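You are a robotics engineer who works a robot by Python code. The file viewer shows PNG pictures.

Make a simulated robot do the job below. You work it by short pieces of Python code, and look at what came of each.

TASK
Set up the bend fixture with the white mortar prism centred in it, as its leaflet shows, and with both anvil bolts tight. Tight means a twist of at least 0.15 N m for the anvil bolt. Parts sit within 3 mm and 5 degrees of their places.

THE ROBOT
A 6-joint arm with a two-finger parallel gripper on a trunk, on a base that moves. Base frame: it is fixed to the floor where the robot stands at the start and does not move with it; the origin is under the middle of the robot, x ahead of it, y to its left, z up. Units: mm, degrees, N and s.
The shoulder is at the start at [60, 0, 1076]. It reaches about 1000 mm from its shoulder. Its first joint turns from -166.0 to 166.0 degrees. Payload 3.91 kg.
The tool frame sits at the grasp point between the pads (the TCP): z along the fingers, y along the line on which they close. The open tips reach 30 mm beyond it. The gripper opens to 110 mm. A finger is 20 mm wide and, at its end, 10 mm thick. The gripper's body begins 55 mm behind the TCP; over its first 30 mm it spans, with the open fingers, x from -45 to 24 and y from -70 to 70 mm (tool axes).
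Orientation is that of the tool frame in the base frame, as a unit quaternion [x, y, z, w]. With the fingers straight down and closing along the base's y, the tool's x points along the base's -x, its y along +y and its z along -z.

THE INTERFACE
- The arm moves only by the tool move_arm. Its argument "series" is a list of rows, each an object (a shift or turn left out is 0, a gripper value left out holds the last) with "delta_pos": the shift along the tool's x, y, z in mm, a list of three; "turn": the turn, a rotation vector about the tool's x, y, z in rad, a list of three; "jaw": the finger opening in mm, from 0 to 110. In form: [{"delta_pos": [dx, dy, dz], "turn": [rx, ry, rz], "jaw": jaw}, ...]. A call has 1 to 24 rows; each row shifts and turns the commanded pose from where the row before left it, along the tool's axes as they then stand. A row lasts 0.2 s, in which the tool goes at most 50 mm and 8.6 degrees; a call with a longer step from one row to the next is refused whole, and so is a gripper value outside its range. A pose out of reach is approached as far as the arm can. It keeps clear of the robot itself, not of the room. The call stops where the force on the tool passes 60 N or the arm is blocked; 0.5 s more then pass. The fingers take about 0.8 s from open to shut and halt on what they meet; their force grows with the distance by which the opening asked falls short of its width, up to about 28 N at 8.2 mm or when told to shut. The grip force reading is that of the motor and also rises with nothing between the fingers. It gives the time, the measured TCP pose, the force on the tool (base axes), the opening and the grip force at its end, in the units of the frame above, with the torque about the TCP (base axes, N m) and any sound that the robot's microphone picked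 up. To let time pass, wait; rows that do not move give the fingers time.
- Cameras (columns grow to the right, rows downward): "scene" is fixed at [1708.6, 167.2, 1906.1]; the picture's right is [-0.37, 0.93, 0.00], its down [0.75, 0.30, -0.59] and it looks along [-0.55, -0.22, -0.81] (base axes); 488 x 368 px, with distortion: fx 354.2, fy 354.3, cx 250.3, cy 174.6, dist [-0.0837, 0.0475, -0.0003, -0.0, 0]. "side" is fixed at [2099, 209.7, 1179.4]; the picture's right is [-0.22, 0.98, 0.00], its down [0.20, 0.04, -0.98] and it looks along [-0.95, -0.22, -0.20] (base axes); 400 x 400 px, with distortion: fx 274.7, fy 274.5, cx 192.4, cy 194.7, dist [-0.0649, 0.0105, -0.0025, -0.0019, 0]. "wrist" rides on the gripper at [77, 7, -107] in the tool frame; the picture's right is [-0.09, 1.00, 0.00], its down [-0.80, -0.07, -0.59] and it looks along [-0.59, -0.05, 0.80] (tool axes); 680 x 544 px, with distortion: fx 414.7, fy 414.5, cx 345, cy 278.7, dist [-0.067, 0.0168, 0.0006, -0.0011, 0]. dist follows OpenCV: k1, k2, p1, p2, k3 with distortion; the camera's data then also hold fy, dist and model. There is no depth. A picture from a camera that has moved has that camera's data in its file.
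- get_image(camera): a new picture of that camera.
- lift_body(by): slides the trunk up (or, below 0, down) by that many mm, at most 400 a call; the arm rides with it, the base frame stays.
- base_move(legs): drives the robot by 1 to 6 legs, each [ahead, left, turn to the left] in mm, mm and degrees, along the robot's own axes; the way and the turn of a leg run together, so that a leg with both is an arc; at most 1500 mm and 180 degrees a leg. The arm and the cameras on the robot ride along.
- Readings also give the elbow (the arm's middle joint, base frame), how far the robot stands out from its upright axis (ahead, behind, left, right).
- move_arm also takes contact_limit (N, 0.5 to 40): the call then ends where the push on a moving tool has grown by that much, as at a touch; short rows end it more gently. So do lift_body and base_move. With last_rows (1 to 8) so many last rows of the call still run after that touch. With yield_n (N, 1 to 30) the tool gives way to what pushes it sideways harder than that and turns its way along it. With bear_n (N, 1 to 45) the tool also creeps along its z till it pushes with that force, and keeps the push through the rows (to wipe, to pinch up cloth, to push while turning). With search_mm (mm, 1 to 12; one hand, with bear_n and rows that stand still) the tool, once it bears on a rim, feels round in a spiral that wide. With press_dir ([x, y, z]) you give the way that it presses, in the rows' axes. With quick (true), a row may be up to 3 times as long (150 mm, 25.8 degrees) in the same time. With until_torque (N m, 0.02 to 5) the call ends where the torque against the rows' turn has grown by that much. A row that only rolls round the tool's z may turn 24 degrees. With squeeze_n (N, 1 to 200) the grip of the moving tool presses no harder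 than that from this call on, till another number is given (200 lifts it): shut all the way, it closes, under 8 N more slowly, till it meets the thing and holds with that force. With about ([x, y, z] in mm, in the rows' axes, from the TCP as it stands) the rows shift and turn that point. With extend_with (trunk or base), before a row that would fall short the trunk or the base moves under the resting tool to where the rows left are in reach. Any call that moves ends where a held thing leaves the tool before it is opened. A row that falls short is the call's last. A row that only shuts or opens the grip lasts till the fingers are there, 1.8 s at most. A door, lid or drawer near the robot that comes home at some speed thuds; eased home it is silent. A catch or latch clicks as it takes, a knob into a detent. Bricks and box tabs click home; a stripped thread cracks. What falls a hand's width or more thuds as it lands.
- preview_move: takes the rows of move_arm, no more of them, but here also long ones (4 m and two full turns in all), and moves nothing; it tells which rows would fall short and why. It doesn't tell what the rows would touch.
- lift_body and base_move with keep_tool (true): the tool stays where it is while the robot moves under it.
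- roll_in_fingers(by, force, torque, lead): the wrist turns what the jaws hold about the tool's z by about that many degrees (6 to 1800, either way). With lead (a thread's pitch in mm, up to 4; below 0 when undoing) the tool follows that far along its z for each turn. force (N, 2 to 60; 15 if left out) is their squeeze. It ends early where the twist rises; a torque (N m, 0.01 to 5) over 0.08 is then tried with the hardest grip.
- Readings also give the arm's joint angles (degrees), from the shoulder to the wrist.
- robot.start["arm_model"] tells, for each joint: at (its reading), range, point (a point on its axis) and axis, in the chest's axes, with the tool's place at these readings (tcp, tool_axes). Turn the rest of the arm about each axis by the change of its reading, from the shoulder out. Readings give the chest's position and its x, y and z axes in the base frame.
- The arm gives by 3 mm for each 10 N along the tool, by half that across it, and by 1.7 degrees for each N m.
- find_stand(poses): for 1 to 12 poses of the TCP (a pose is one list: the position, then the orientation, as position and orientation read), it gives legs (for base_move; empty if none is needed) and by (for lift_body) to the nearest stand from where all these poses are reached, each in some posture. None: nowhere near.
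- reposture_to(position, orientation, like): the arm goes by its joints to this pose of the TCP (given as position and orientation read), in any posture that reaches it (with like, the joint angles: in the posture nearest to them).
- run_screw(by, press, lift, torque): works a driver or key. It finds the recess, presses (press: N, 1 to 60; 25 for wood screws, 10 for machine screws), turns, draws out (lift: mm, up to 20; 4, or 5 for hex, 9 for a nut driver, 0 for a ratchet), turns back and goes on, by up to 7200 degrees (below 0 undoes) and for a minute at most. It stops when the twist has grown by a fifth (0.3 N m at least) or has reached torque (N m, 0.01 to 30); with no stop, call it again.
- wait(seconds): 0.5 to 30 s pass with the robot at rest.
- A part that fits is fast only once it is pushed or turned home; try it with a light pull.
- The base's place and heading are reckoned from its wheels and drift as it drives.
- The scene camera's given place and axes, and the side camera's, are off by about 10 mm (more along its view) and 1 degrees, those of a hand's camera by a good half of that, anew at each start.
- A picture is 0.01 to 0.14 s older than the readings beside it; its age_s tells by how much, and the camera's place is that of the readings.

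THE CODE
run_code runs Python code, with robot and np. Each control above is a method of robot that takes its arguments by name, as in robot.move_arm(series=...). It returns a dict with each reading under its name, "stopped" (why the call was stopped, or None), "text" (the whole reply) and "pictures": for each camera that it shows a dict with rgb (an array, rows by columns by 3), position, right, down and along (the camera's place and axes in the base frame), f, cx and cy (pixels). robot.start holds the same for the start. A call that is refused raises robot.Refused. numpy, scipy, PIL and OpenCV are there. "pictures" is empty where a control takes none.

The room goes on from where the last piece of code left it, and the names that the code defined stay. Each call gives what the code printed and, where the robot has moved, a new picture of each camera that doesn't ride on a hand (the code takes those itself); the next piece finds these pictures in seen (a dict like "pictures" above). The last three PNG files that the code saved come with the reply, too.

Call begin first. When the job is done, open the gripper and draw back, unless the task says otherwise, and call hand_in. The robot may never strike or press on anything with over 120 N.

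Request:
begin()

```text
The code runs in /workdir/runs/start0.
time: 0.0
position: [470.8, 181.1, 1133.7]
orientation: [0.0, 1.0, 0.001, 0.0]
contact_force: [0.3, -0.2, 0.0]
wrist_torque: [-0.02, 0.02, 0.02]
finger_gap: 110.3
grasp_force: 0.1
joint angles: [-32.1, 21.9, 0.0, 85.2, 0.0, 73.0, 32.1]
elbow: [155.6, 60.0, 1492.6]
trunk travel left (down, up): [-491.0, 49.0]
robot x, y, heading: [-0.5, -0.7, -0.0]
stands out: [520.0, 280.0, 288.0, 280.0]
chest position: [1.0, -0.1, 1075.0]
chest axes: [[1.0, 0.0, -0.0007], [0.0, 1.0, -0.0006], [0.0007, 0.0006, 1.0]]
at 0 s; pictures: scene, side
```

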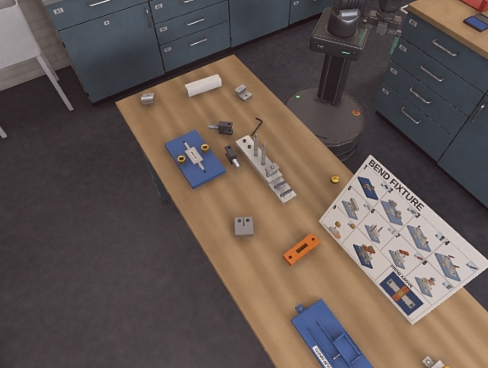

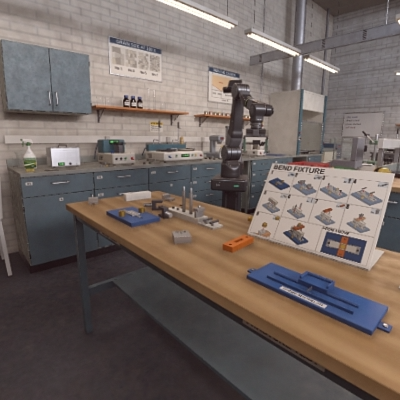

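```python
import cv2, json
from PIL import Image
s=robot.start
for k,v in s.items():
    if k!='pictures': print(k, v)
for c,p in s['pictures'].items():
    print(c,{k:v for k,v in p.items() if k!='rgb'})
def save(name,rgb,scale=1,crop=None):
    a=rgb
    if crop: a=a[crop[1]:crop[3],crop[0]:crop[2]]
    if scale!=1: a=cv2.resize(a,None,fx=scale,fy=scale,interpolation=cv2.INTER_CUBIC)
    Image.fromarray(a).save(name)
save('a.png',s['pictures']['scene']['rgb'],3)
save('b.png',s['pictures']['side']['rgb'],4,(50,130,400,380))
w=robot.get_image(camera='wrist')
print(w.keys())
save('c.png',w['pictures']['wrist']['rgb'])
```

```text
stopped None
text time: 0.0
position: [470.8, 181.1, 1133.7]
orientation: [0.0, 1.0, 0.001, 0.0]
contact_force: [0.3, -0.2, 0.0]
wrist_torque: [-0.02, 0.02, 0.02]
finger_gap: 110.3
grasp_force: 0.1
joint angles: [-32.1, 21.9, 0.0, 85.2, 0.0, 73.0, 32.1]
elbow: [155.6, 60.0, 1492.6]
trunk travel left (down, up): [-491.0, 49.0]
robot x, y, heading: [-0.5, -0.7, -0.0]
stands out: [520.0, 280.0, 288.0, 280.0]
chest position: [1.0, -0.1, 1075.0]
chest axes: [[1.0, 0.0, -0.0007], [0.0, 1.0, -0.0006], [0.0007, 0.0006, 1.0]]
time 0.0
position [470.8, 181.1, 1133.7]
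orientation [0.0, 1.0, 0.001, 0.0]
contact_force [0.3, -0.2, 0.0]
wrist_torque [-0.02, 0.02, 0.02]
finger_gap 110.3
grasp_force 0.1
joint angles [-32.1, 21.9, 0.0, 85.2, 0.0, 73.0, 32.1]
elbow [155.6, 60.0, 1492.6]
trunk travel left (down, up) [-491.0, 49.0]
robot x, y, heading [-0.5, -0.7, -0.0]
stands out [520.0, 280.0, 288.0, 280.0]
chest position [1.0, -0.1, 1075.0]
chest axes [[1.0, 0.0, -0.0007], [0.0, 1.0, -0.0006], [0.0007, 0.0006, 1.0]]
arm_model {'at': [-32.11, 21.86, 0.0, 85.18, 0.0, 72.97, 32.11], 'range': [[-164.0, 164.0], [-84.0, 118.0], [0.0, 0.0], [2.0, 152.0], [-164.0, 164.0], [-115.0, 115.0], [-172.0, 172.0]], 'point': [[59.4, -0.6, -179.8], [59.3, -0.7, 0.2], [99.9, 24.8, 119.9], [155.3, 59.5, 418.0], [236.3, 110.3, 336.5], [469.2, 179.6, 265.0], [469.2, 179.7, 195.0]], 'axis': [[0.0007, 0.0006, -1.0], [-0.5315, 0.847, 0.0002], [0.0, 0.0, 0.0], [-0.5315, 0.847, 0.0002], [0.8101, 0.5084, -0.2921], [-0.5315, 0.847, 0.0001], [0.0007, 0.0006, -1.0]], 'slides': [False, False, False, False, False, False, False], 'tcp': [469.3, 179.7, 60.0], 'tool_axes': [[-1.0, 0.0, -0.0007], [0.0, 1.0, 0.0006], [0.0007, 0.0006, -1.0]]}
scene {'position': array([1708.6,  167.2, 1906.1]), 'right': array([-0.3702,  0.9289,  0.    ]), 'down': array([ 0.7503,  0.299 , -0.5896]), 'along': array([-0.5477, -0.2183, -0.8077]), 'f': 354.2, 'cx': 250.3, 'cy': 174.6, 'fy': 354.3, 'dist': array([-0.0837,  0.0475, -0.0003, -0.    ,  0.    ]), 'model': 'radial', 'age_s': 0.102}
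wrist {'position': array([ 393.3,  186.9, 1242. ]), 'right': array([ 8.91e-02,  9.96e-01, -7.00e-04]), 'down': array([ 0.8019, -0.0712,  0.5932]), 'along': array([ 0.5909, -0.0533, -0.8051]), 'f': 414.7, 'cx': 345.0, 'cy': 278.7, 'fy': 414.5, 'dist': array([-0.067 ,  0.0168,  0.0006, -0.0011,  0.    ]), 'model': 'radial', 'age_s': 0.078}
side {'position': array([2099. ,  209.7, 1179.4]), 'right': array([-0.2214,  0.9752,  0.    ]), 'down': array([ 0.1984,  0.045 , -0.9791]), 'along': array([-0.9548, -0.2168, -0.2035]), 'f': 274.7, 'cx': 192.4, 'cy': 194.7, 'fy': 274.5, 'dist': array([-0.0649,  0.0105, -0.0025, -0.0019,  0.    ]), 'model': 'radial', 'age_s': 0.082}
dict_keys(['stopped', 'text', 'taken', 'pictures'])
at 0 s; pictures: a.png, b.png, c.png
```

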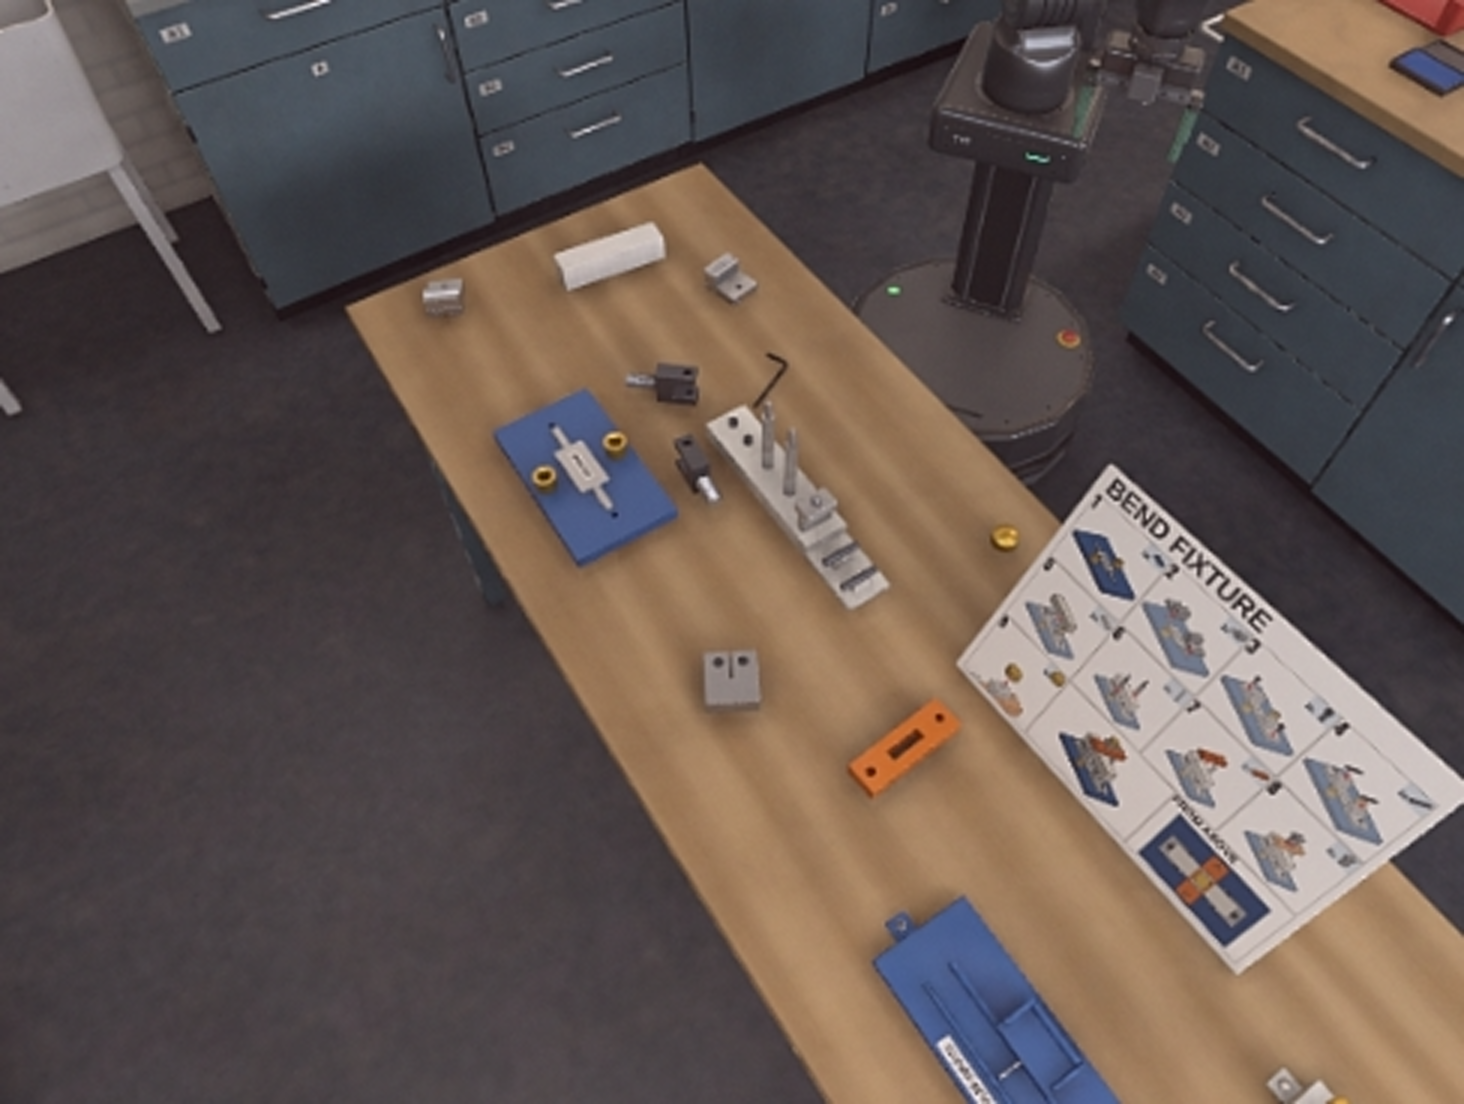

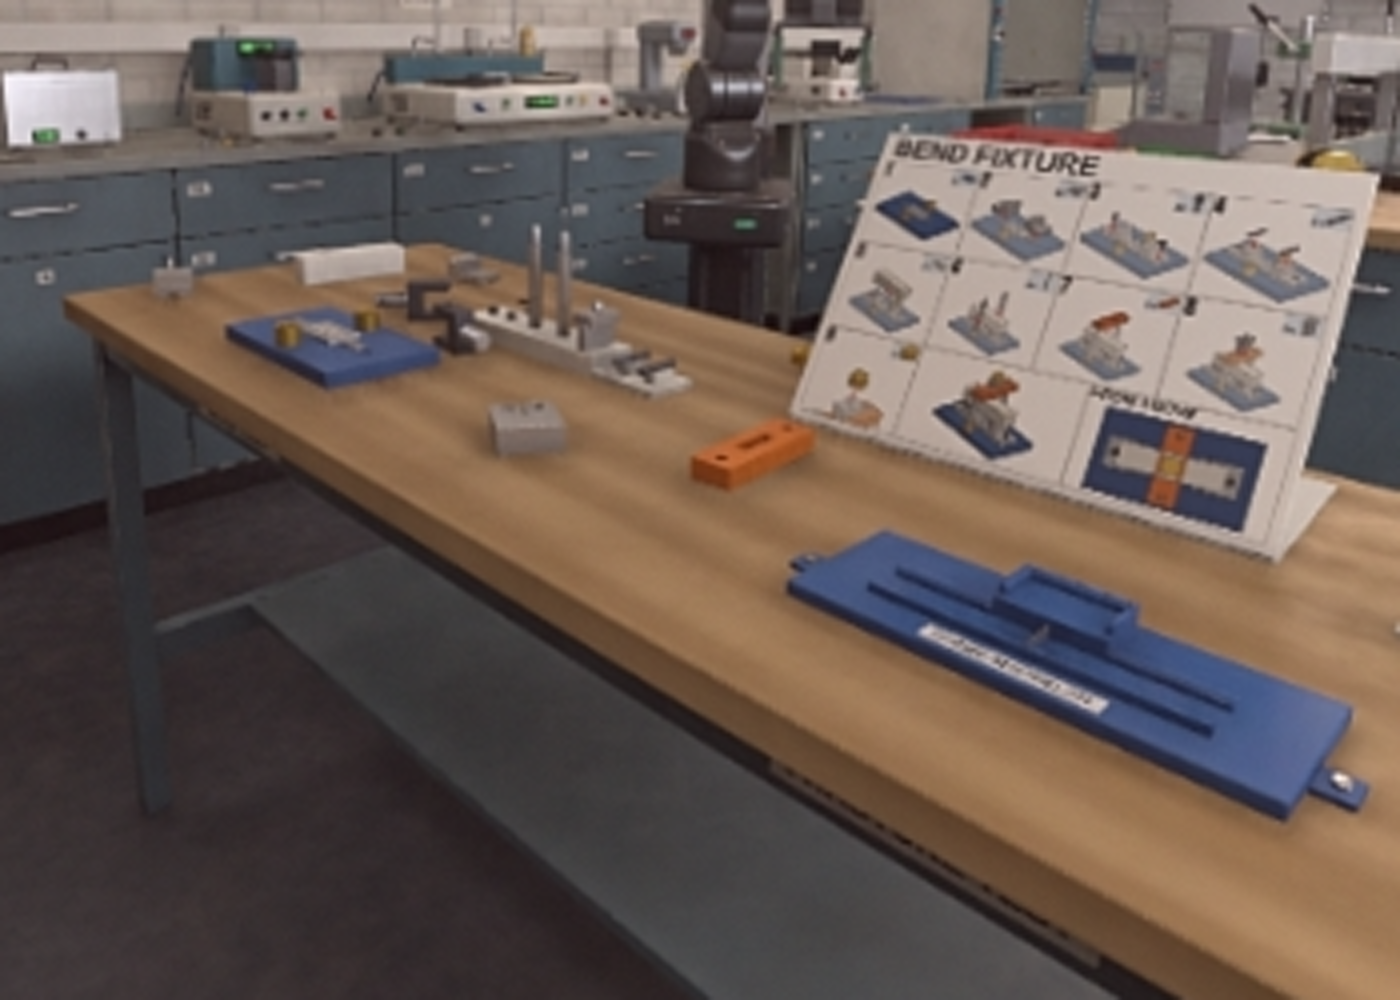

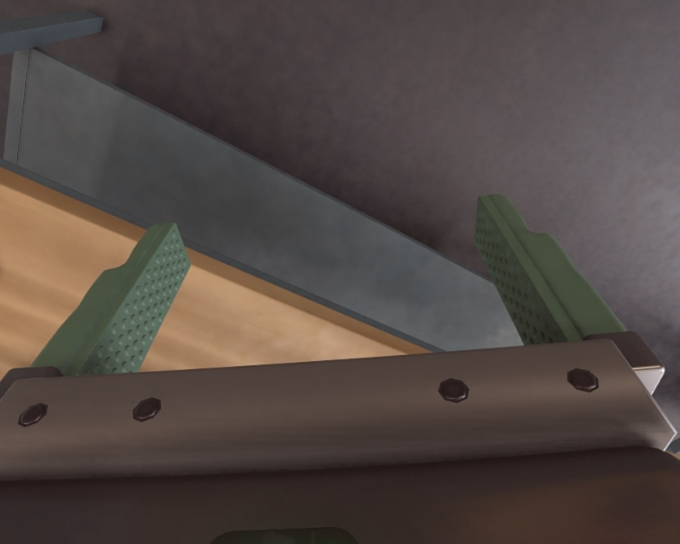

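```python
from scipy.spatial.transform import Rotation as Rot
def Kof(p): return np.array([[p['f'],0,p['cx']],[0,p.get('fy',p['f']),p['cy']],[0,0,1.]])
def Rof(p):
    M=np.array([p['right'],p['down'],p['along']],float).T
    U,_,Vt=np.linalg.svd(M); return U@Vt
def ray(p,uv):
    n=cv2.undistortPointsIter(np.array([[uv]],float),Kof(p),np.array(p['dist'],float),None,None,(cv2.TERM_CRITERIA_COUNT|cv2.TERM_CRITERIA_EPS,50,1e-9))[0,0]
    d=Rof(p)@np.array([n[0],n[1],1]); return np.array(p['position'],float),d/np.linalg.norm(d)
def onz(p,uv,z):
    o,d=ray(p,uv); return o+d*(z-o[2])/d[2]
def tri(obs):
    A=np.zeros((3,3));b=np.zeros(3);rs=[]
    for p,uv in obs:
        o,d=ray(p,uv);M=np.eye(3)-np.outer(d,d);A+=M;b+=M@o;rs.append((o,M))
    x=np.linalg.solve(A,b); return x,[float(np.linalg.norm(M@(x-o))) for o,M in rs]
def proj(p,X):
    X=np.atleast_2d(np.array(X,float)); Xc=(X-p['position'])@Rof(p)
    uv,_=cv2.projectPoints(Xc,np.zeros(3),np.zeros(3),Kof(p),np.array(p['dist'],float)); return uv[:,0,:]
np.set_printoptions(precision=2,suppress=True,linewidth=150)
sc=s['pictures']['scene']; sd=s['pictures']['side']
A=lambda x,y:((x+.5)/3-.5,(y+.5)/3-.5)
B=lambda x,y:((x+.5)/4-.5+50,(y+.5)/4-.5+130)
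for n,a,b in [('tab corner far-left',(347,308),(64,298)),('tab corner2',(702,165),(440,243)),('leaf TL',(1112,463),(890,134)),('leaf BL',(958,662),(791,415)),('leaf BR',(1237,971),(1277,560)),('plate c',(580,558),(326,378)),('bush1',(544,476),(288,327)),('bush2',(615,441),(368,314)),('post1',(767,403),(537,226)),('orange',(905,742),(755,438))]:
    print(n,*tri([(sc,A(*a)),(sd,B(*b))]))
```

```text
tab corner far-left [ 817.24 -827.67  820.34] [16.288141796639255, 16.28814179663948]
tab corner2 [ 295.26 -461.9   817.92] [24.00772441931207, 24.007724419311984]
leaf TL [ 939.53  267.47 1078.33] [12.491715668616571, 12.491715668616747]
leaf BL [1062.79  181.86  813.93] [12.832166771566081, 12.832166771566143]
leaf BR [1301.79  536.5   811.66] [12.556606146721125, 12.556606146720975]
plate c [1101.44 -288.78  831.31] [11.922997780149702, 11.922997780149549]
bush1 [1021.86 -373.46  860.29] [14.59628079874591, 14.596280798746173]
bush2 [ 934.08 -316.1   856.54] [15.563066775610938, 15.563066775610817]
post1 [ 890.88 -121.78  961.65] [16.45817886440426, 16.458178864404253]
orange [1193.17  154.2   836.73] [12.708772640778792, 12.70877264077884]
at 0 s; pictures: none, as the robot has not moved
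```

```python
ZT=815
c0=onz(sc,A(702,165),ZT); c1=onz(sc,A(1464,935),ZT); c2=onz(sc,A(347,308),ZT); c3=onz(sc,A(830,1100),ZT)
print(c0,c1,c2,c3)
u=(c1-c0)/np.linalg.norm(c1-c0); print(u,(c3-c2)/np.linalg.norm(c3-c2))
wv=np.array([u[1],-u[0],0])
T=lambda X:np.array([(X-c0)@u,(X-c0)@wv,X[2]])
print('robot',T(np.zeros(3)))
for n,a,z in [('corner',(347,308),815),('anvA',(443,297),835),('prism',(610,255),840),('anvB',(730,280),830),('key',(772,378),815),('clev1',(675,383),830),('clev2',(692,460),830),('plate',(581,467),845),('bolt1',(733,422),840),('post',(767,465),840),('nose',(816,505),860),('roll',(856,578),830),('cap',(1005,538),825),('ct',(731,675),835),('orange',(905,742),835),('leafBL',(958,662),815),('leafBR',(1237,971),815),('blue',(965,900),830)]:
    X=onz(sc,A(*a),z); print(n,X,T(X))
for n,a in [('cabL',(280,315)),('cabM',(495,222)),('cabR',(868,78)),('chairleg',(213,331)),('chairleg2',(12,411)),('cab2 corner',(1128,337)),('cab2 b',(1464,620)),('leg',(492,603))]:
    X=onz(sc,A(*a),0); print(n,X,T(X))
X=onz(sc,A(1226,15),900);print(X,T(X)); X=onz(sc,A(1464,150),900);print(X,T(X))
```

```text
[ 293.31 -488.66  815.  ] [1180.95  738.1   815.  ] [ 817.86 -849.89  815.  ] [1554.3   183.52  815.  ]
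[0.59 0.81 0.  ] [0.58 0.81 0.  ]
robot [ 223.96 -524.09    0.  ]
corner [ 817.86 -849.89  815.  ] [ 14.84 636.73 815.  ]
anvA [ 761.37 -708.27  835.  ] [ 96.46 507.94 835.  ]
prism [ 589.68 -513.51  840.  ] [153.6  254.67 840.  ]
anvB [ 564.79 -324.38  830.  ] [292.24 123.64 830.  ]
key [ 719.14 -196.51  815.  ] [486.31 173.72 815.  ]
clev1 [ 791.58 -313.5   830.  ] [434. 301. 830.]
clev2 [ 910.18 -235.68  830.  ] [566.57 351.46 830.  ]
plate [ 984.95 -358.65  845.  ] [510.77 484.13 845.  ]
bolt1 [ 836.93 -207.42  840.  ] [546.52 275.55 840.  ]
post [ 889.34 -138.26  840.  ] [633.27 277.47 840.  ]
nose [941.76 -53.14 860.  ] [732.97 270.04 860.  ]
roll [1006.29   22.98  830.  ] [832.47 277.71 830.  ]
cap [877.05 177.47 825.  ] [881.87  82.43 825.  ]
ct [1186.74  -66.29  835.  ] [865.92 476.23 835.  ]
orange [1192.92  141.47  835.  ] [1037.86  359.44  835.  ]
leafBL [1063.76  169.03  815.  ] [984.48 238.65 815.  ]
leafBR [1300.01  522.95  815.  ] [1409.7   222.58  815.  ]
blue [1334.04  248.99  830.  ] [1207.7   410.75  830.  ]
cabL [  240.07 -1763.68     0.  ] [-1064.18   704.29     0.  ]
cabM [ -303.14 -1420.72    -0.  ] [-1104.77    63.15    -0.  ]
cabR [-1404.65  -664.77     0.  ] [-1138.02 -1272.4      0.  ]
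chairleg [  355.12 -1895.02     0.  ] [-1103.16   874.48     0.  ]
chairleg2 [  773.13 -2190.87     0.  ] [-1097.8   1386.57     0.  ]
cab2 corner [-502.09  332.94    0.  ] [  199.37 -1126.03     0.  ]
cab2 b [  85.96 1163.79    0.  ] [ 1217.21 -1136.67     0.  ]
leg [ 810.42 -783.49    0.  ] [ 64.27 591.76   0.  ]
[-408.68  285.13  900.  ] [  215.39 -1022.33   900.  ]
[-120.88  704.65  900.  ] [  723.97 -1035.09   900.  ]
at 0 s; pictures: none, as the robot has not moved
```

```python
last=s
def brief(r):
    print('t',r.get('time'),'pos',r.get('position'),'F',r.get('contact_force'),'Tq',r.get('wrist_torque'),'gap',r.get('finger_gap'),'grip',r.get('grasp_force'),'stopped',r.get('stopped'))
def fromT(t,w,z=0): 
    X=c0+u*t+wv*w; X=X.copy(); X[2]=z; return X
def leg_to(xy,hd,cur):
    d=np.array(xy[:2])-np.array(cur[:2]); h=np.radians(cur[2])
    return [float(d[0]*np.cos(h)+d[1]*np.sin(h)),float(-d[0]*np.sin(h)+d[1]*np.cos(h)),float((hd-cur[2]+180)%360-180)]
hw=np.degrees(np.arctan2(wv[1],wv[0])); print(hw)
r=robot.base_move(legs=[[0,0,hw]]); print(r['text'])
cur=r['robot x, y, heading']
l=leg_to(fromT(-520,-524),hw,cur); print(l)
r=robot.base_move(legs=[l]); print(r['text']); last=r
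```

```text
-35.88794788105817
time: 2.0
position: [487.0, -129.9, 1134.7]
orientation: [0.307, 0.952, 0.0, -0.001]
contact_force: [0.1, 0.2, -0.3]
wrist_torque: [0.02, 0.0, 0.0]
finger_gap: 110.3
grasp_force: 0.1
joint angles: [-32.1, 21.9, 0.0, 85.1, 0.1, 73.0, 32.0]
elbow: [161.8, -43.7, 1492.7]
trunk travel left (down, up): [-491.0, 49.0]
robot x, y, heading: [-0.5, 1.2, -35.7]
stands out: [521.0, 280.0, 288.0, 280.0]
chest position: [0.9, -0.2, 1075.0]
chest axes: [[0.8106, -0.5856, -0.0007], [0.5856, 0.8106, -0.0005], [0.0009, 0.0, 1.0]]
[-1.2462597901558183, -744.6349438283266, -0.1879478810581645]
time: 6.1
position: [58.4, -720.3, 1133.7]
orientation: [0.309, 0.951, -0.001, -0.001]
contact_force: [0.9, 1.1, -0.3]
wrist_torque: [0.02, 0.0, -0.01]
finger_gap: 110.3
grasp_force: 0.1
joint angles: [-32.1, 21.9, 0.0, 85.2, 0.0, 73.0, 32.1]
elbow: [-269.3, -632.6, 1494.8]
trunk travel left (down, up): [-491.0, 49.0]
robot x, y, heading: [-430.4, -588.7, -36.0]
stands out: [520.0, 280.0, 289.0, 280.0]
chest position: [-428.6, -588.1, 1075.1]
chest axes: [[0.8084, -0.5886, -0.0007], [0.5886, 0.8084, -0.0008], [0.001, 0.0003, 1.0]]
at 6 s; pictures: scene, side
```

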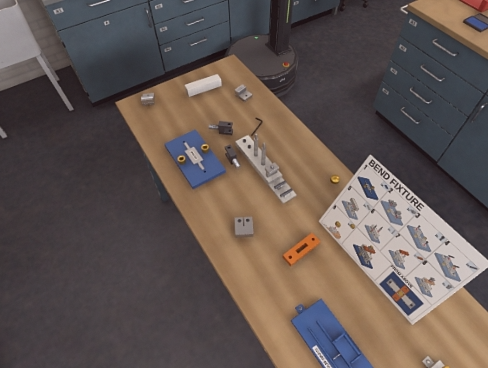

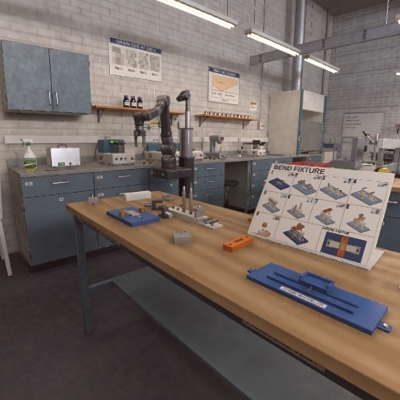

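```python
cur=last['robot x, y, heading']
l=leg_to(fromT(-500,300),hw,cur); print(l)
r=robot.base_move(legs=[l]); brief(r); cur=r['robot x, y, heading']; print(cur)
l=leg_to(fromT(-500,1100),hw,cur); print(l)
if r['stopped'] is None:
    r=robot.base_move(legs=[l]); brief(r); print(r['robot x, y, heading'])
last=r
```

```text
[827.673835171116, 6.90818274969314, 0.11205211894184686]
t 10.5 pos [723.5, -1187.2, 1134.4] F [-0.4, 1.0, 0.3] Tq [-0.02, -0.02, 0.02] gap 110.3 grip 0.2 stopped None
[242.4, -1060.3, -35.6]
[806.108405610868, -11.08470144957198, -0.2879478810581588]
t 14.8 pos [1369.6, -1667.5, 1134.2] F [-0.7, 0.2, 0.2] Tq [-0.01, -0.01, 0.01] gap 110.3 grip 0.2 stopped None
[882.5, -1540.8, -35.9]
at 15 s; pictures: scene, side
```

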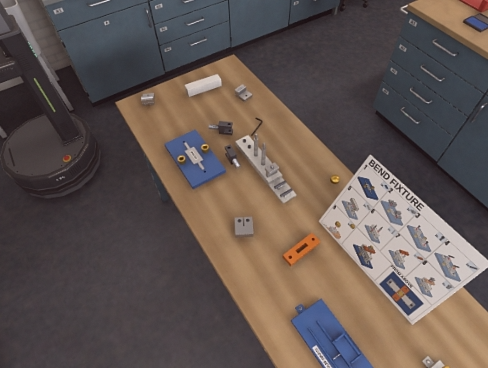

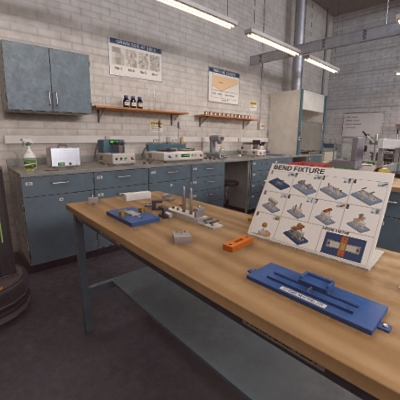

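```python
r=robot.base_move(legs=[[0,0,90]]); brief(r); cur=r['robot x, y, heading']
l=leg_to(fromT(300,1080),hw+90,cur); print(l)
r=robot.base_move(legs=[l,[0,0,90]]); brief(r); cur=r['robot x, y, heading']; print(cur)
l=leg_to(fromT(950,1050),hw+180,cur); print(l)
if r['stopped'] is None:
    r=robot.base_move(legs=[l]); print(r['text'])
last=r
w=robot.get_image(camera='wrist'); save('c.png',w['pictures']['wrist']['rgb'])
```

```text
t 18.9 pos [1006.1, -1049.5, 1135.1] F [0.3, -0.3, 0.5] Tq [-0.01, -0.01, -0.01] gap 110.3 grip 0.2 stopped None
[806.8528196856456, 7.934547440584254, -0.7879478810581588]
t 26.9 pos [849.3, -766.0, 1135.1] F [-0.4, -1.1, 0.8] Tq [0.04, -0.03, 0.0] gap 110.3 grip 0.0 stopped None
[1341.1, -880.6, 145.8]
[9.377216314227724, -653.879849669323, -1.6879478810581645]
time: 30.6
position: [1209.5, -225.4, 1135.2]
orientation: [0.954, -0.299, 0.001, 0.0]
contact_force: [-0.3, -0.1, 0.1]
wrist_torque: [-0.01, 0.01, -0.01]
finger_gap: 110.3
grasp_force: 0.1
joint angles: [-32.1, 21.8, 0.0, 85.2, 0.0, 73.1, 32.1]
elbow: [1535.1, -306.0, 1490.4]
trunk travel left (down, up): [-491.0, 49.0]
robot x, y, heading: [1702.3, -344.3, 145.0]
stands out: [520.0, 280.0, 289.0, 280.0]
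chest position: [1698.9, -346.0, 1074.9]
chest axes: [[-0.8213, 0.5706, -0.0006], [-0.5706, -0.8213, -0.0009], [-0.0011, -0.0004, 1.0]]
at 31 s; pictures: scene, side, c.png
```

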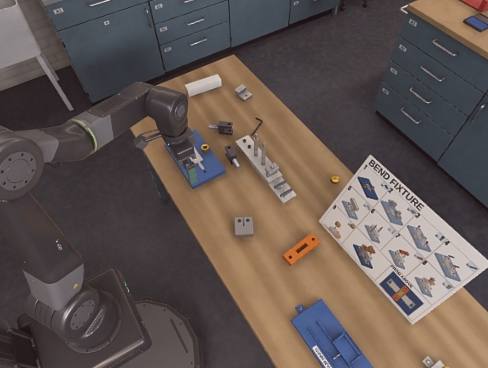

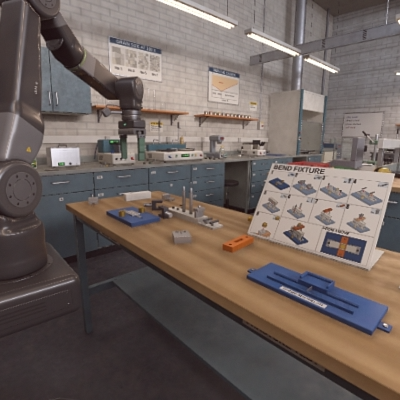

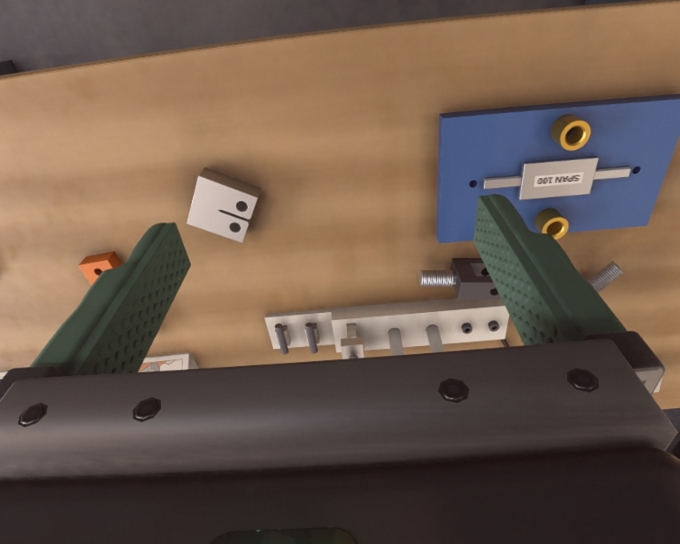

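```python
# working frame T: X along table, Y to the table's back, Z up
RT=np.array([u,-wv,[0,0,1.]]).T; OT=np.array([c0[0],c0[1],0.])
def toT(X): return RT.T@(np.array(X,float)-OT)
def toB(X): return RT@np.array(X,float)+OT
def pose(r=None):
    r=r or last
    return toT(r['position']), RT.T@Rot.from_quat(r['orientation']).as_matrix()
R0=np.array([[0,-1,0],[-1,0,0],[0,0,-1.]]).T
def Rz(a): return Rot.from_euler('z',a,degrees=True).as_matrix()
def Rx(a): return Rot.from_euler('x',a,degrees=True).as_matrix()
def Ry(a): return Rot.from_euler('y',a,degrees=True).as_matrix()
def Rd(yaw=0,tilt=0,roll=0): return Rz(yaw)@Rx(tilt)@Ry(roll)@R0   # tilt>0: fingers point away from the camera side
def show(r=None):
    r=r or last; p,R=pose(r)
    M=R@R0.T; e=Rot.from_matrix(M).as_euler('ZXY',degrees=True)
    print('t',r['time'],'P',p,'yaw/tilt/roll',e,'F',RT.T@np.array(r['contact_force']),'Tq',RT.T@np.array(r['wrist_torque']),'gap',r['finger_gap'],'grip',r['grasp_force'],'J',r['joint angles'],'stop:',r['stopped'])
    ex=[l for l in r['text'].split('\n') if l.split(':')[0] not in ('time','position','orientation','contact_force','wrist_torque','finger_gap','grasp_force','joint angles','elbow','trunk travel left (down, up)','robot x, y, heading','stands out','chest position','chest axes')]
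    if ex: print('   >>',ex)
def mkrows(p0,Ra,p1,Rb,step=40,astep=7.5,jaw=None):
    rv=Rot.from_matrix(Ra.T@Rb).as_rotvec()
    n=int(max(1,np.ceil(np.linalg.norm(p1-p0)/step),np.ceil(np.degrees(np.linalg.norm(rv))/astep)))
    rows=[];R=Ra
    for i in range(n):
        row={'delta_pos':[float(x) for x in R.T@(p1-p0)/n],'turn':[float(x) for x in rv/n]}
        if jaw is not None: row['jaw']=float(jaw)
        rows.append(row); R=R@Rot.from_rotvec(rv/n).as_matrix()
    return rows
def run(rows,**kw):
    global last
    for i in range(0,len(rows),24):
        r=robot.move_arm(series=rows[i:i+24],**kw); last=r
        if r['stopped']: break
    return r
def goto(p=None,R=None,step=40,astep=7.5,jaw=None,quiet=False,**kw):
    p0,Ra=pose()
    p=p0 if p is None else np.array(p,float); R=Ra if R is None else R
    r=run(mkrows(p0,Ra,p,R,step,astep,jaw),**kw)
    if not quiet or r['stopped']: show(r)
    return r
def prev(p,R):
    p0,Ra=pose(); r=robot.preview_move(series=mkrows(p0,Ra,np.array(p,float),R,150,20)); print(r['text']); return r
shots={}
def snap(name=None,f=None,scale=1,crop=None,rot=False):
    p=dict(robot.get_image(camera='wrist')['pictures']['wrist'])
    p['position']=toT(p['position'])
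    for k in ('right','down','along'): p[k]=RT.T@np.array(p[k])
    p['tool']=pose()
    if name: shots[name]=p
    if f:
        save(f,p['rgb'],scale,crop)
        if rot: Image.open(f).rotate(180).save(f)
    return p
CAMP=np.array([77,7,-107.])
def lookpose(P,R,dist,uv=(330,170)):
    cam={'position':CAMP,'right':[-0.0891,0.996,0.0],'down':[-0.8019,-0.0712,-0.5932],'along':[-0.5909,-0.0533,0.8051],'f':414.7,'fy':414.5,'cx':345,'cy':278.7,'dist':[-0.067,0.0168,0.0006,-0.0011,0]}
    o,d=ray(cam,uv)
    return np.array(P,float)-R@(o+d*dist)
show()
print(toT([939,267,1078]),toT([1063,182,814]),toT([1301,536,812]))
R=Rd(0,35); p=lookpose([1195,-160,945],R,420); print(p); prev(p,R)
```

```text
t 30.6 P [ 750.36 -587.94 1135.2 ] yaw/tilt/roll [ 1.08 -0.11 -0.03] F [-0.26  0.18  0.1 ] Tq [ 0.    0.01 -0.01] gap 110.3 grip 0.1 J [-32.1, 21.8, 0.0, 85.2, 0.0, 73.1, 32.1] stop: None
[ 990.71  -80.14 1078.  ] [ 994.54 -230.43  814.  ] [1420.85 -215.73  812.  ]
[1173.44 -384.46 1133.56]
every row is in reach
at 31 s; pictures: scene, side
```

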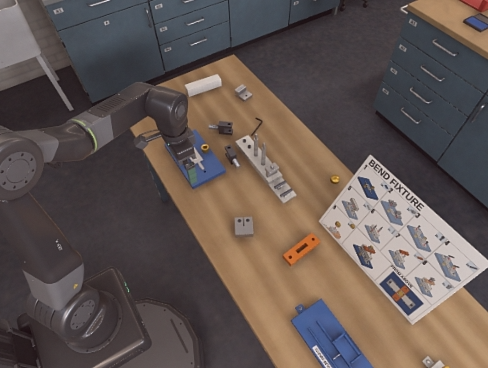

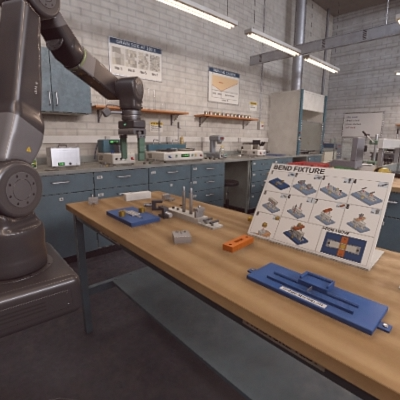

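```python
goto(p,R); snap('L0','c.png',2,rot=True);
```

```text
t 33.5 P [1174.53 -382.98 1133.  ] yaw/tilt/roll [ 0.03 34.89  0.29] F [ 0.28 -0.91 -0.5 ] Tq [ 0.01 -0.01 -0.01] gap 110.3 grip 0.0 J [20.1, 35.5, 0.0, 68.4, 16.1, 43.8, -27.5] stop: None
   >> ["joints allow a turn about the tool's z of: [200.0, -140.0]"]
at 33 s; pictures: scene, side, c.png
```

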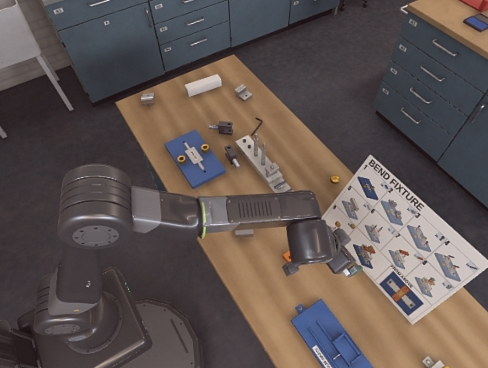

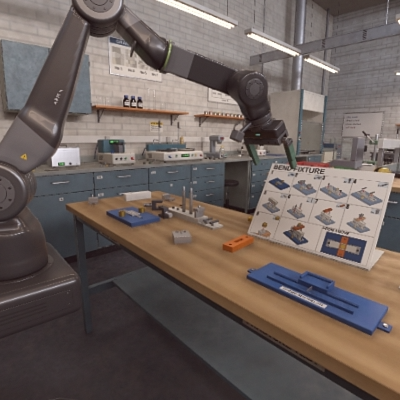

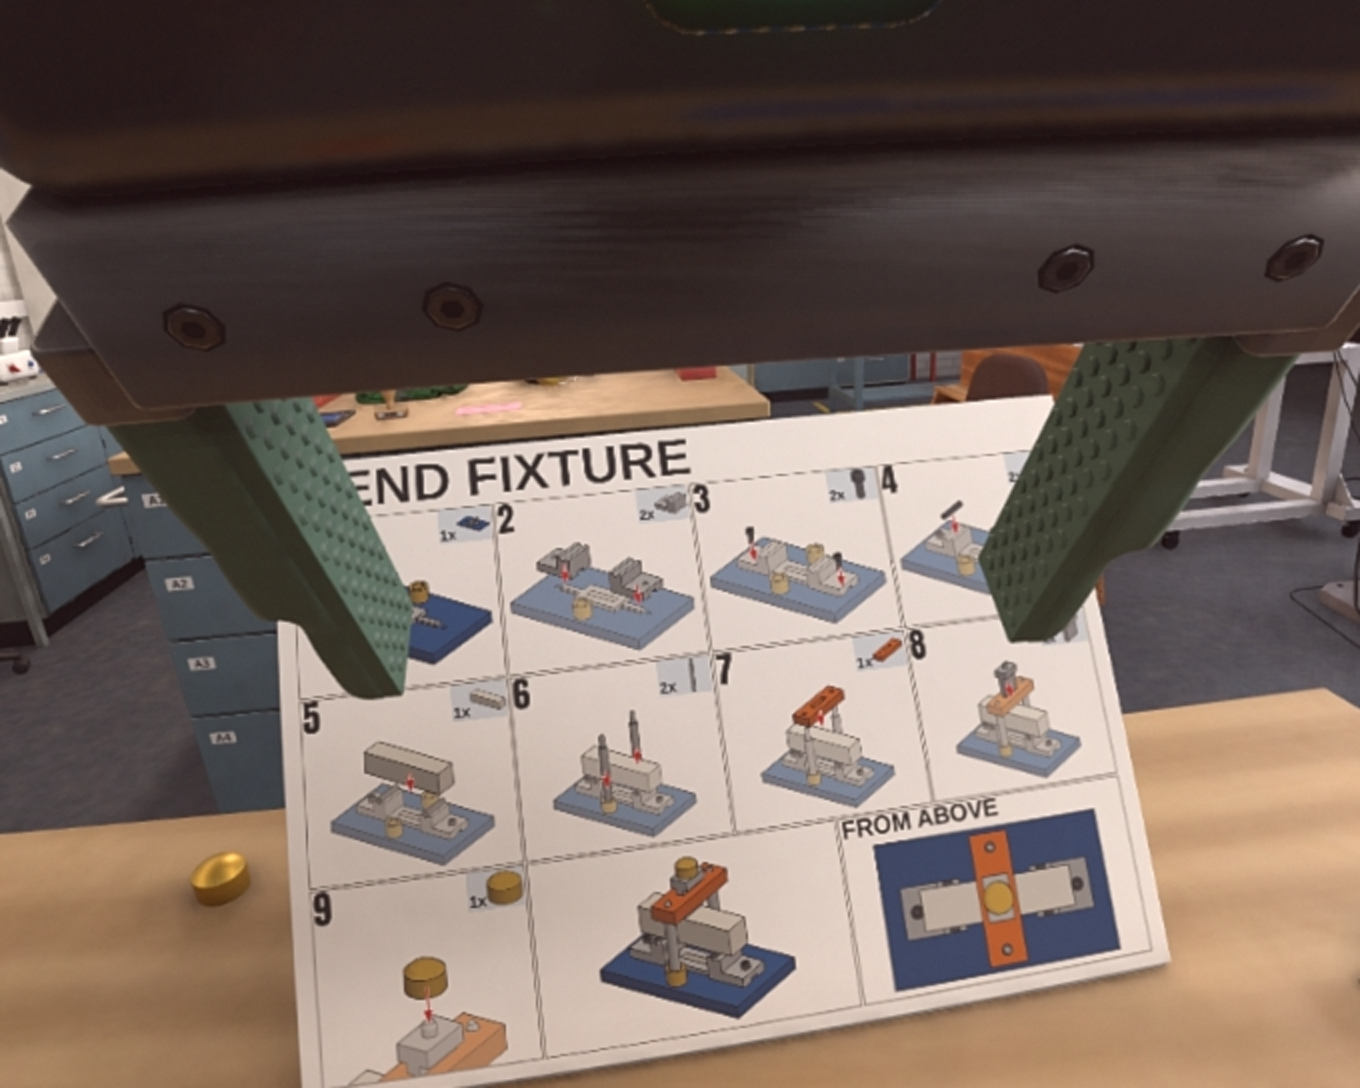

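```python
def U(x,y,sc=2,rot=True,crop=(0,0,680,544)):
    x=(x+.5)/sc-.5; y=(y+.5)/sc-.5
    if rot: x=(crop[2]-crop[0]-1)-x; y=(crop[3]-crop[1]-1)-y
    return (x+crop[0],y+crop[1])
L0=shots['L0']
BR=onz(L0,U(1168,962),815); Bm=onz(L0,U(420,1083),815); print(BR,Bm, onz(L0,U(220,872),827))
ex=(BR-Bm)/np.linalg.norm(BR-Bm); 
o,d=ray(L0,U(1050,396)); k=((BR-o)@ex)/(d@ex); print(o+k*d)
ey=np.array([-ex[1],ex[0],0])*np.sin(np.radians(30))+np.array([0,0,np.cos(np.radians(30))])
nl=np.cross(ex,ey)
def onplane(p,uv,P,n):
    o,d=ray(p,uv); return o+d*((P-o)@n)/(d@n)
for n,xy in [('TR',(1050,396)),('2',(600,590)),('3',(800,570)),('4',(980,550)),('5',(410,800)),('6',(620,780)),('7',(830,750)),('8',(1020,720)),('9',(430,1000)),('fin',(700,940)),('above',(1000,900))]:
    print(n,onplane(L0,U(*xy),BR,nl))
```

```text
[1429.39 -205.17  815.  ] [1050.62 -227.57  815.  ] [897.41 -83.1  827.  ]
[1419.87  -44.15 1082.23]
TR [1416.36  -50.63 1083.53]
2 [1151.   -109.36 1009.12]
3 [1257.27 -103.09 1009.1 ]
4 [1358.98  -96.64 1009.84]
5 [1051.16 -162.46  927.52]
6 [1154.45 -157.32  925.84]
7 [1262.54 -149.98  927.48]
8 [1367.15 -142.6   929.55]
9 [1056.98 -208.96  846.53]
fin [1187.68 -195.75  856.  ]
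above [1342.55 -188.09  853.41]
at 33 s; pictures: none, as the robot has not moved
```

```python
def tipclear(p,R):
    return min(((p+R@np.array([a,b,30.]))-BR)@nl for a in (-10,10) for b in (-65,65))
def rect(p,C,wd=200,ht=110,ppm=6):
    xs=(np.arange(wd*ppm)/ppm-wd/2); ys=-(np.arange(ht*ppm)/ppm-ht/2)
    X=np.array(C)[None,None]+xs[None,:,None]*ex+ys[:,None,None]*ey
    uv=proj(p,X.reshape(-1,3)).reshape(len(ys),len(xs),2).astype(np.float32)
    return cv2.remap(p['rgb'],uv[...,0],uv[...,1],cv2.INTER_CUBIC)
outs=[]
for n,C in [('La',[1105,-112,1009]),('Lb',[1310,-100,1009]),('Lc',[1315,-146,928])]:
    R=Rd(3,42); p=lookpose(C,R,215,(330,130)); print(p,tipclear(p,R))
    goto(p,R); q=snap(n); Image.fromarray(rect(q,C,230,120)).save(n+'.png')
```

```text
[1102.01 -165.92 1093.94] 56.79491629395211
t 35.2 P [1098.69 -165.56 1092.8 ] yaw/tilt/roll [ 3.02 42.11 -0.3 ] F [-0.25  0.68  0.  ] Tq [-0.01  0.02  0.  ] gap 110.3 grip 0.0 J [9.5, 60.7, 0.0, 32.6, 10.3, 45.5, -15.7] stop: None
   >> ["joints allow a turn about the tool's z of: [180.0, -150.0]"]
[1307.01 -153.92 1093.94] 56.903949995063854
t 36.8 P [1265.14 -159.18 1093.7 ] yaw/tilt/roll [ 3.03 42.17 -0.03] F [0.13 0.34 0.4 ] Tq [-0.    0.02 -0.04] gap 110.3 grip 0.0 J [21.9, 74.7, 0.0, 2.7, 17.4, 63.8, -26.0] stop: None
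   >> ['out of reach, approached as far as the arm can: row 5 (row 5: joint 3 at its end (1 is at the shoulder); short by 13.0 mm and 0.0 degrees)', "joints allow a turn about the tool's z of: [190.0, -140.0]"]
[1312.01 -199.92 1012.94] 56.427294990381625
t 38.7 P [1311.45 -200.84 1012.8 ] yaw/tilt/roll [ 3.02 42.11 -0.3 ] F [-0.77 -0.31 -1.1 ] Tq [ 0.01  0.03 -0.01] gap 110.3 grip 0.1 J [26.5, 72.6, 0.0, 18.9, 23.7, 52.2, -37.0] stop: None
   >> ["joints allow a turn about the tool's z of: [210.0, -130.0]"]
at 39 s; pictures: scene, side, La.png, Lb.png, Lc.png
```

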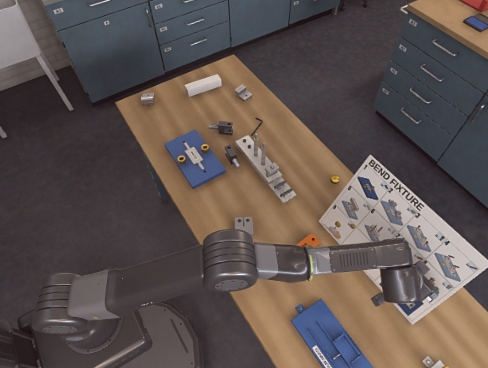

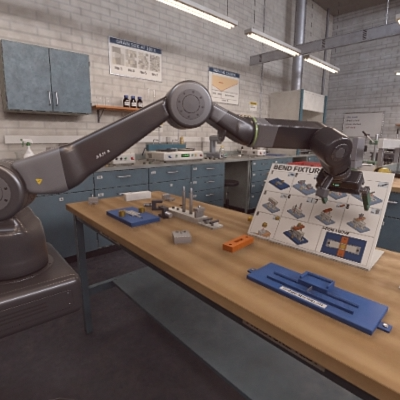

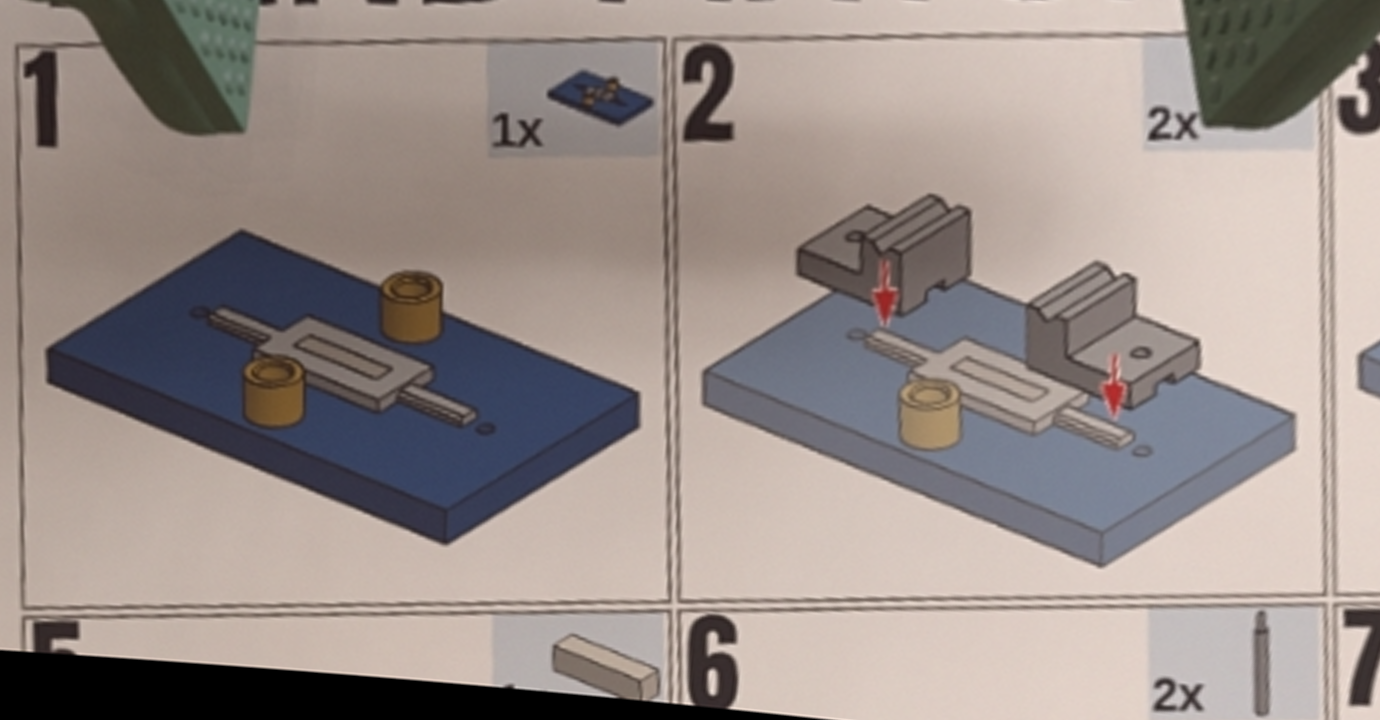

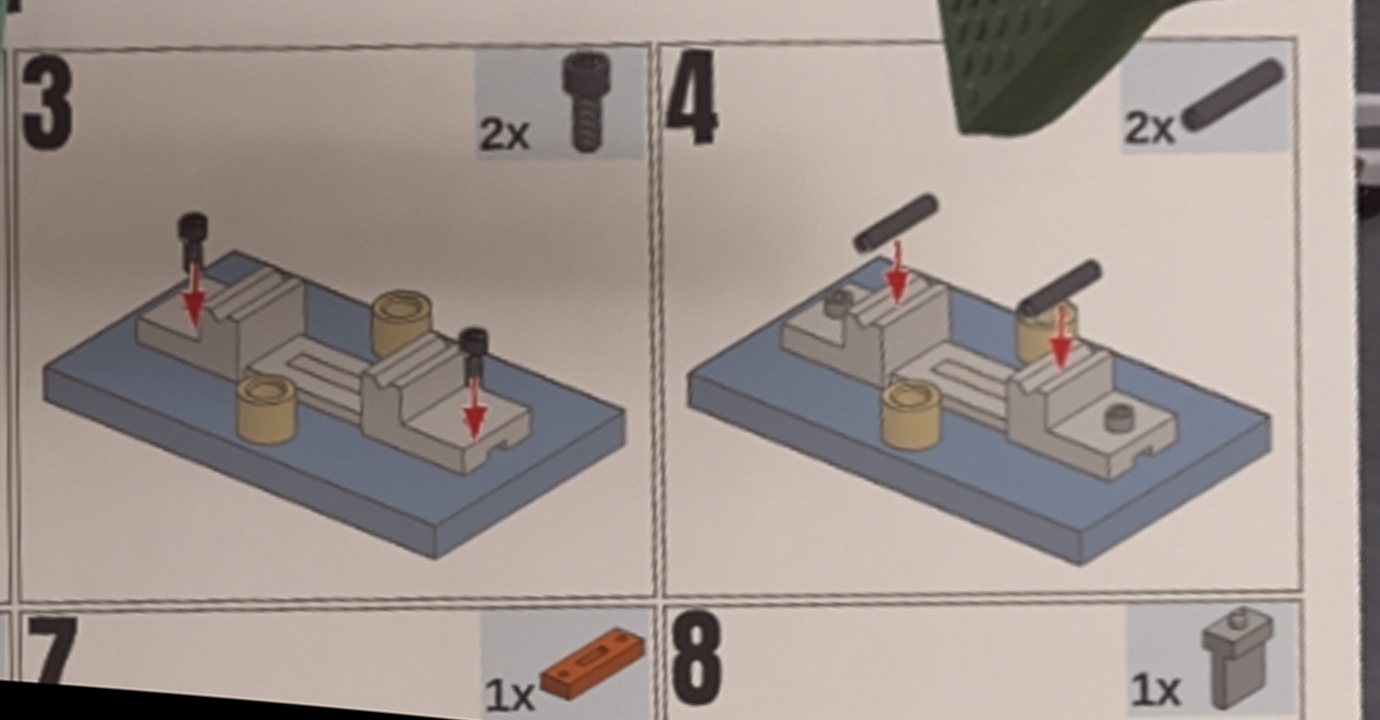

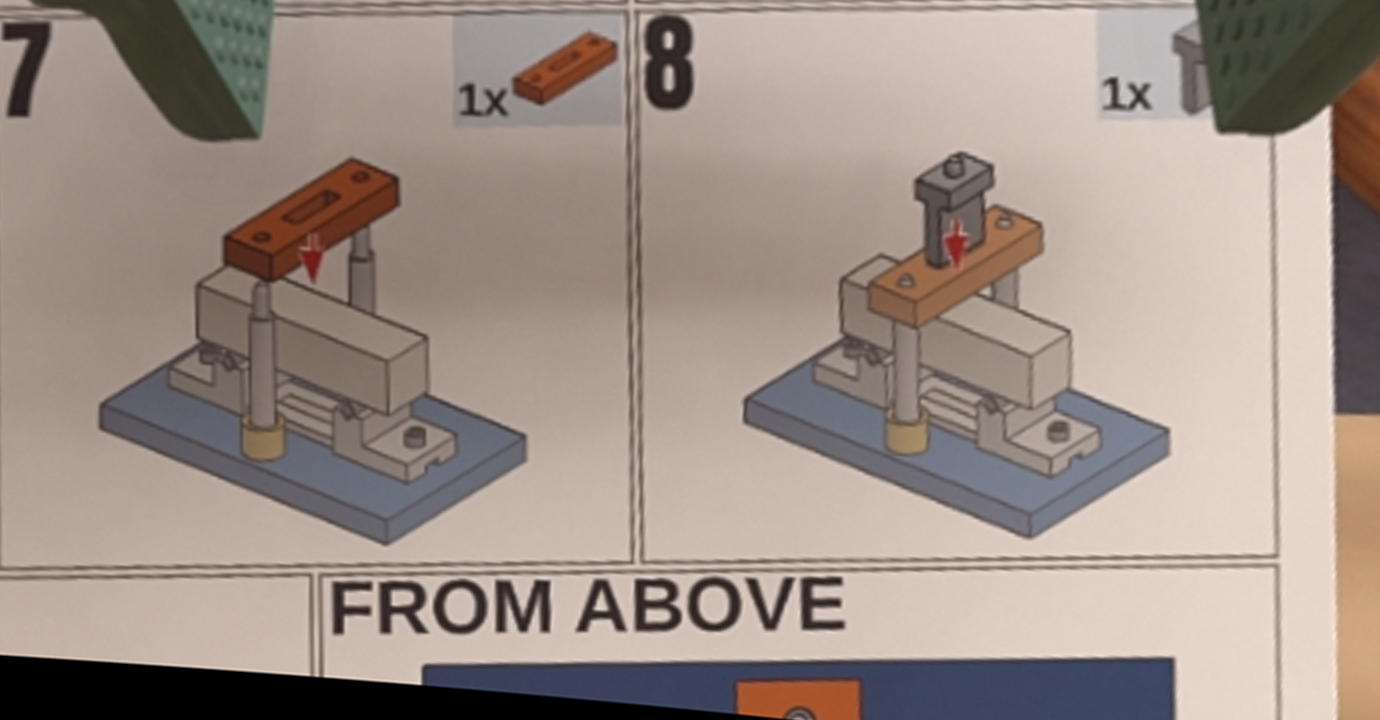

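```python
for n,C in [('Ld',[1105,-160,927]),('Le',[1125,-202,850]),('Lf',[1310,-190,853])]:
    R=Rd(3,36); p=lookpose(C,R,225,(330,130)); print(p,tipclear(p,R))
    goto(p,R); q=snap(n); Image.fromarray(rect(q,C,240,120)).save(n+'.png')
```

```text
[1101.35 -212.67 1023.19] 61.95717810226578
t 40.5 P [1102.42 -212.35 1027.3 ] yaw/tilt/roll [ 3.05 35.98 -0.09] F [ 0.   0.  -0.1] Tq [ 0.01 -0.    0.02] gap 110.3 grip 0.2 J [10.0, 58.9, 0.0, 44.8, 10.5, 41.2, -17.6] stop: None
   >> ["joints allow a turn about the tool's z of: [190.0, -150.0]"]
[1121.35 -254.67  946.19] 60.78952974993186
t 41.6 P [1119.73 -254.02  944.6 ] yaw/tilt/roll [ 3.02 36.19 -0.01] F [ 1.75 -0.71 -0.1 ] Tq [-0.02  0.02  0.02] gap 110.3 grip 0.1 J [12.2, 60.3, 0.0, 55.7, 16.9, 29.7, -26.3] stop: None
   >> ["joints allow a turn about the tool's z of: [200.0, -140.0]"]
[1306.35 -242.67  949.19] 61.37581173303527
t 43.1 P [1305.9  -242.63  946.8 ] yaw/tilt/roll [ 2.89 35.69  0.5 ] F [-0.17 -0.62  0.2 ] Tq [-0.03  0.01 -0.03] gap 110.3 grip 0.2 J [26.9, 71.4, 0.0, 29.8, 22.4, 48.8, -39.3] stop: None
   >> ["joints allow a turn about the tool's z of: [210.0, -130.0]"]
at 43 s; pictures: scene, side, Ld.png, Le.png, Lf.png
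```

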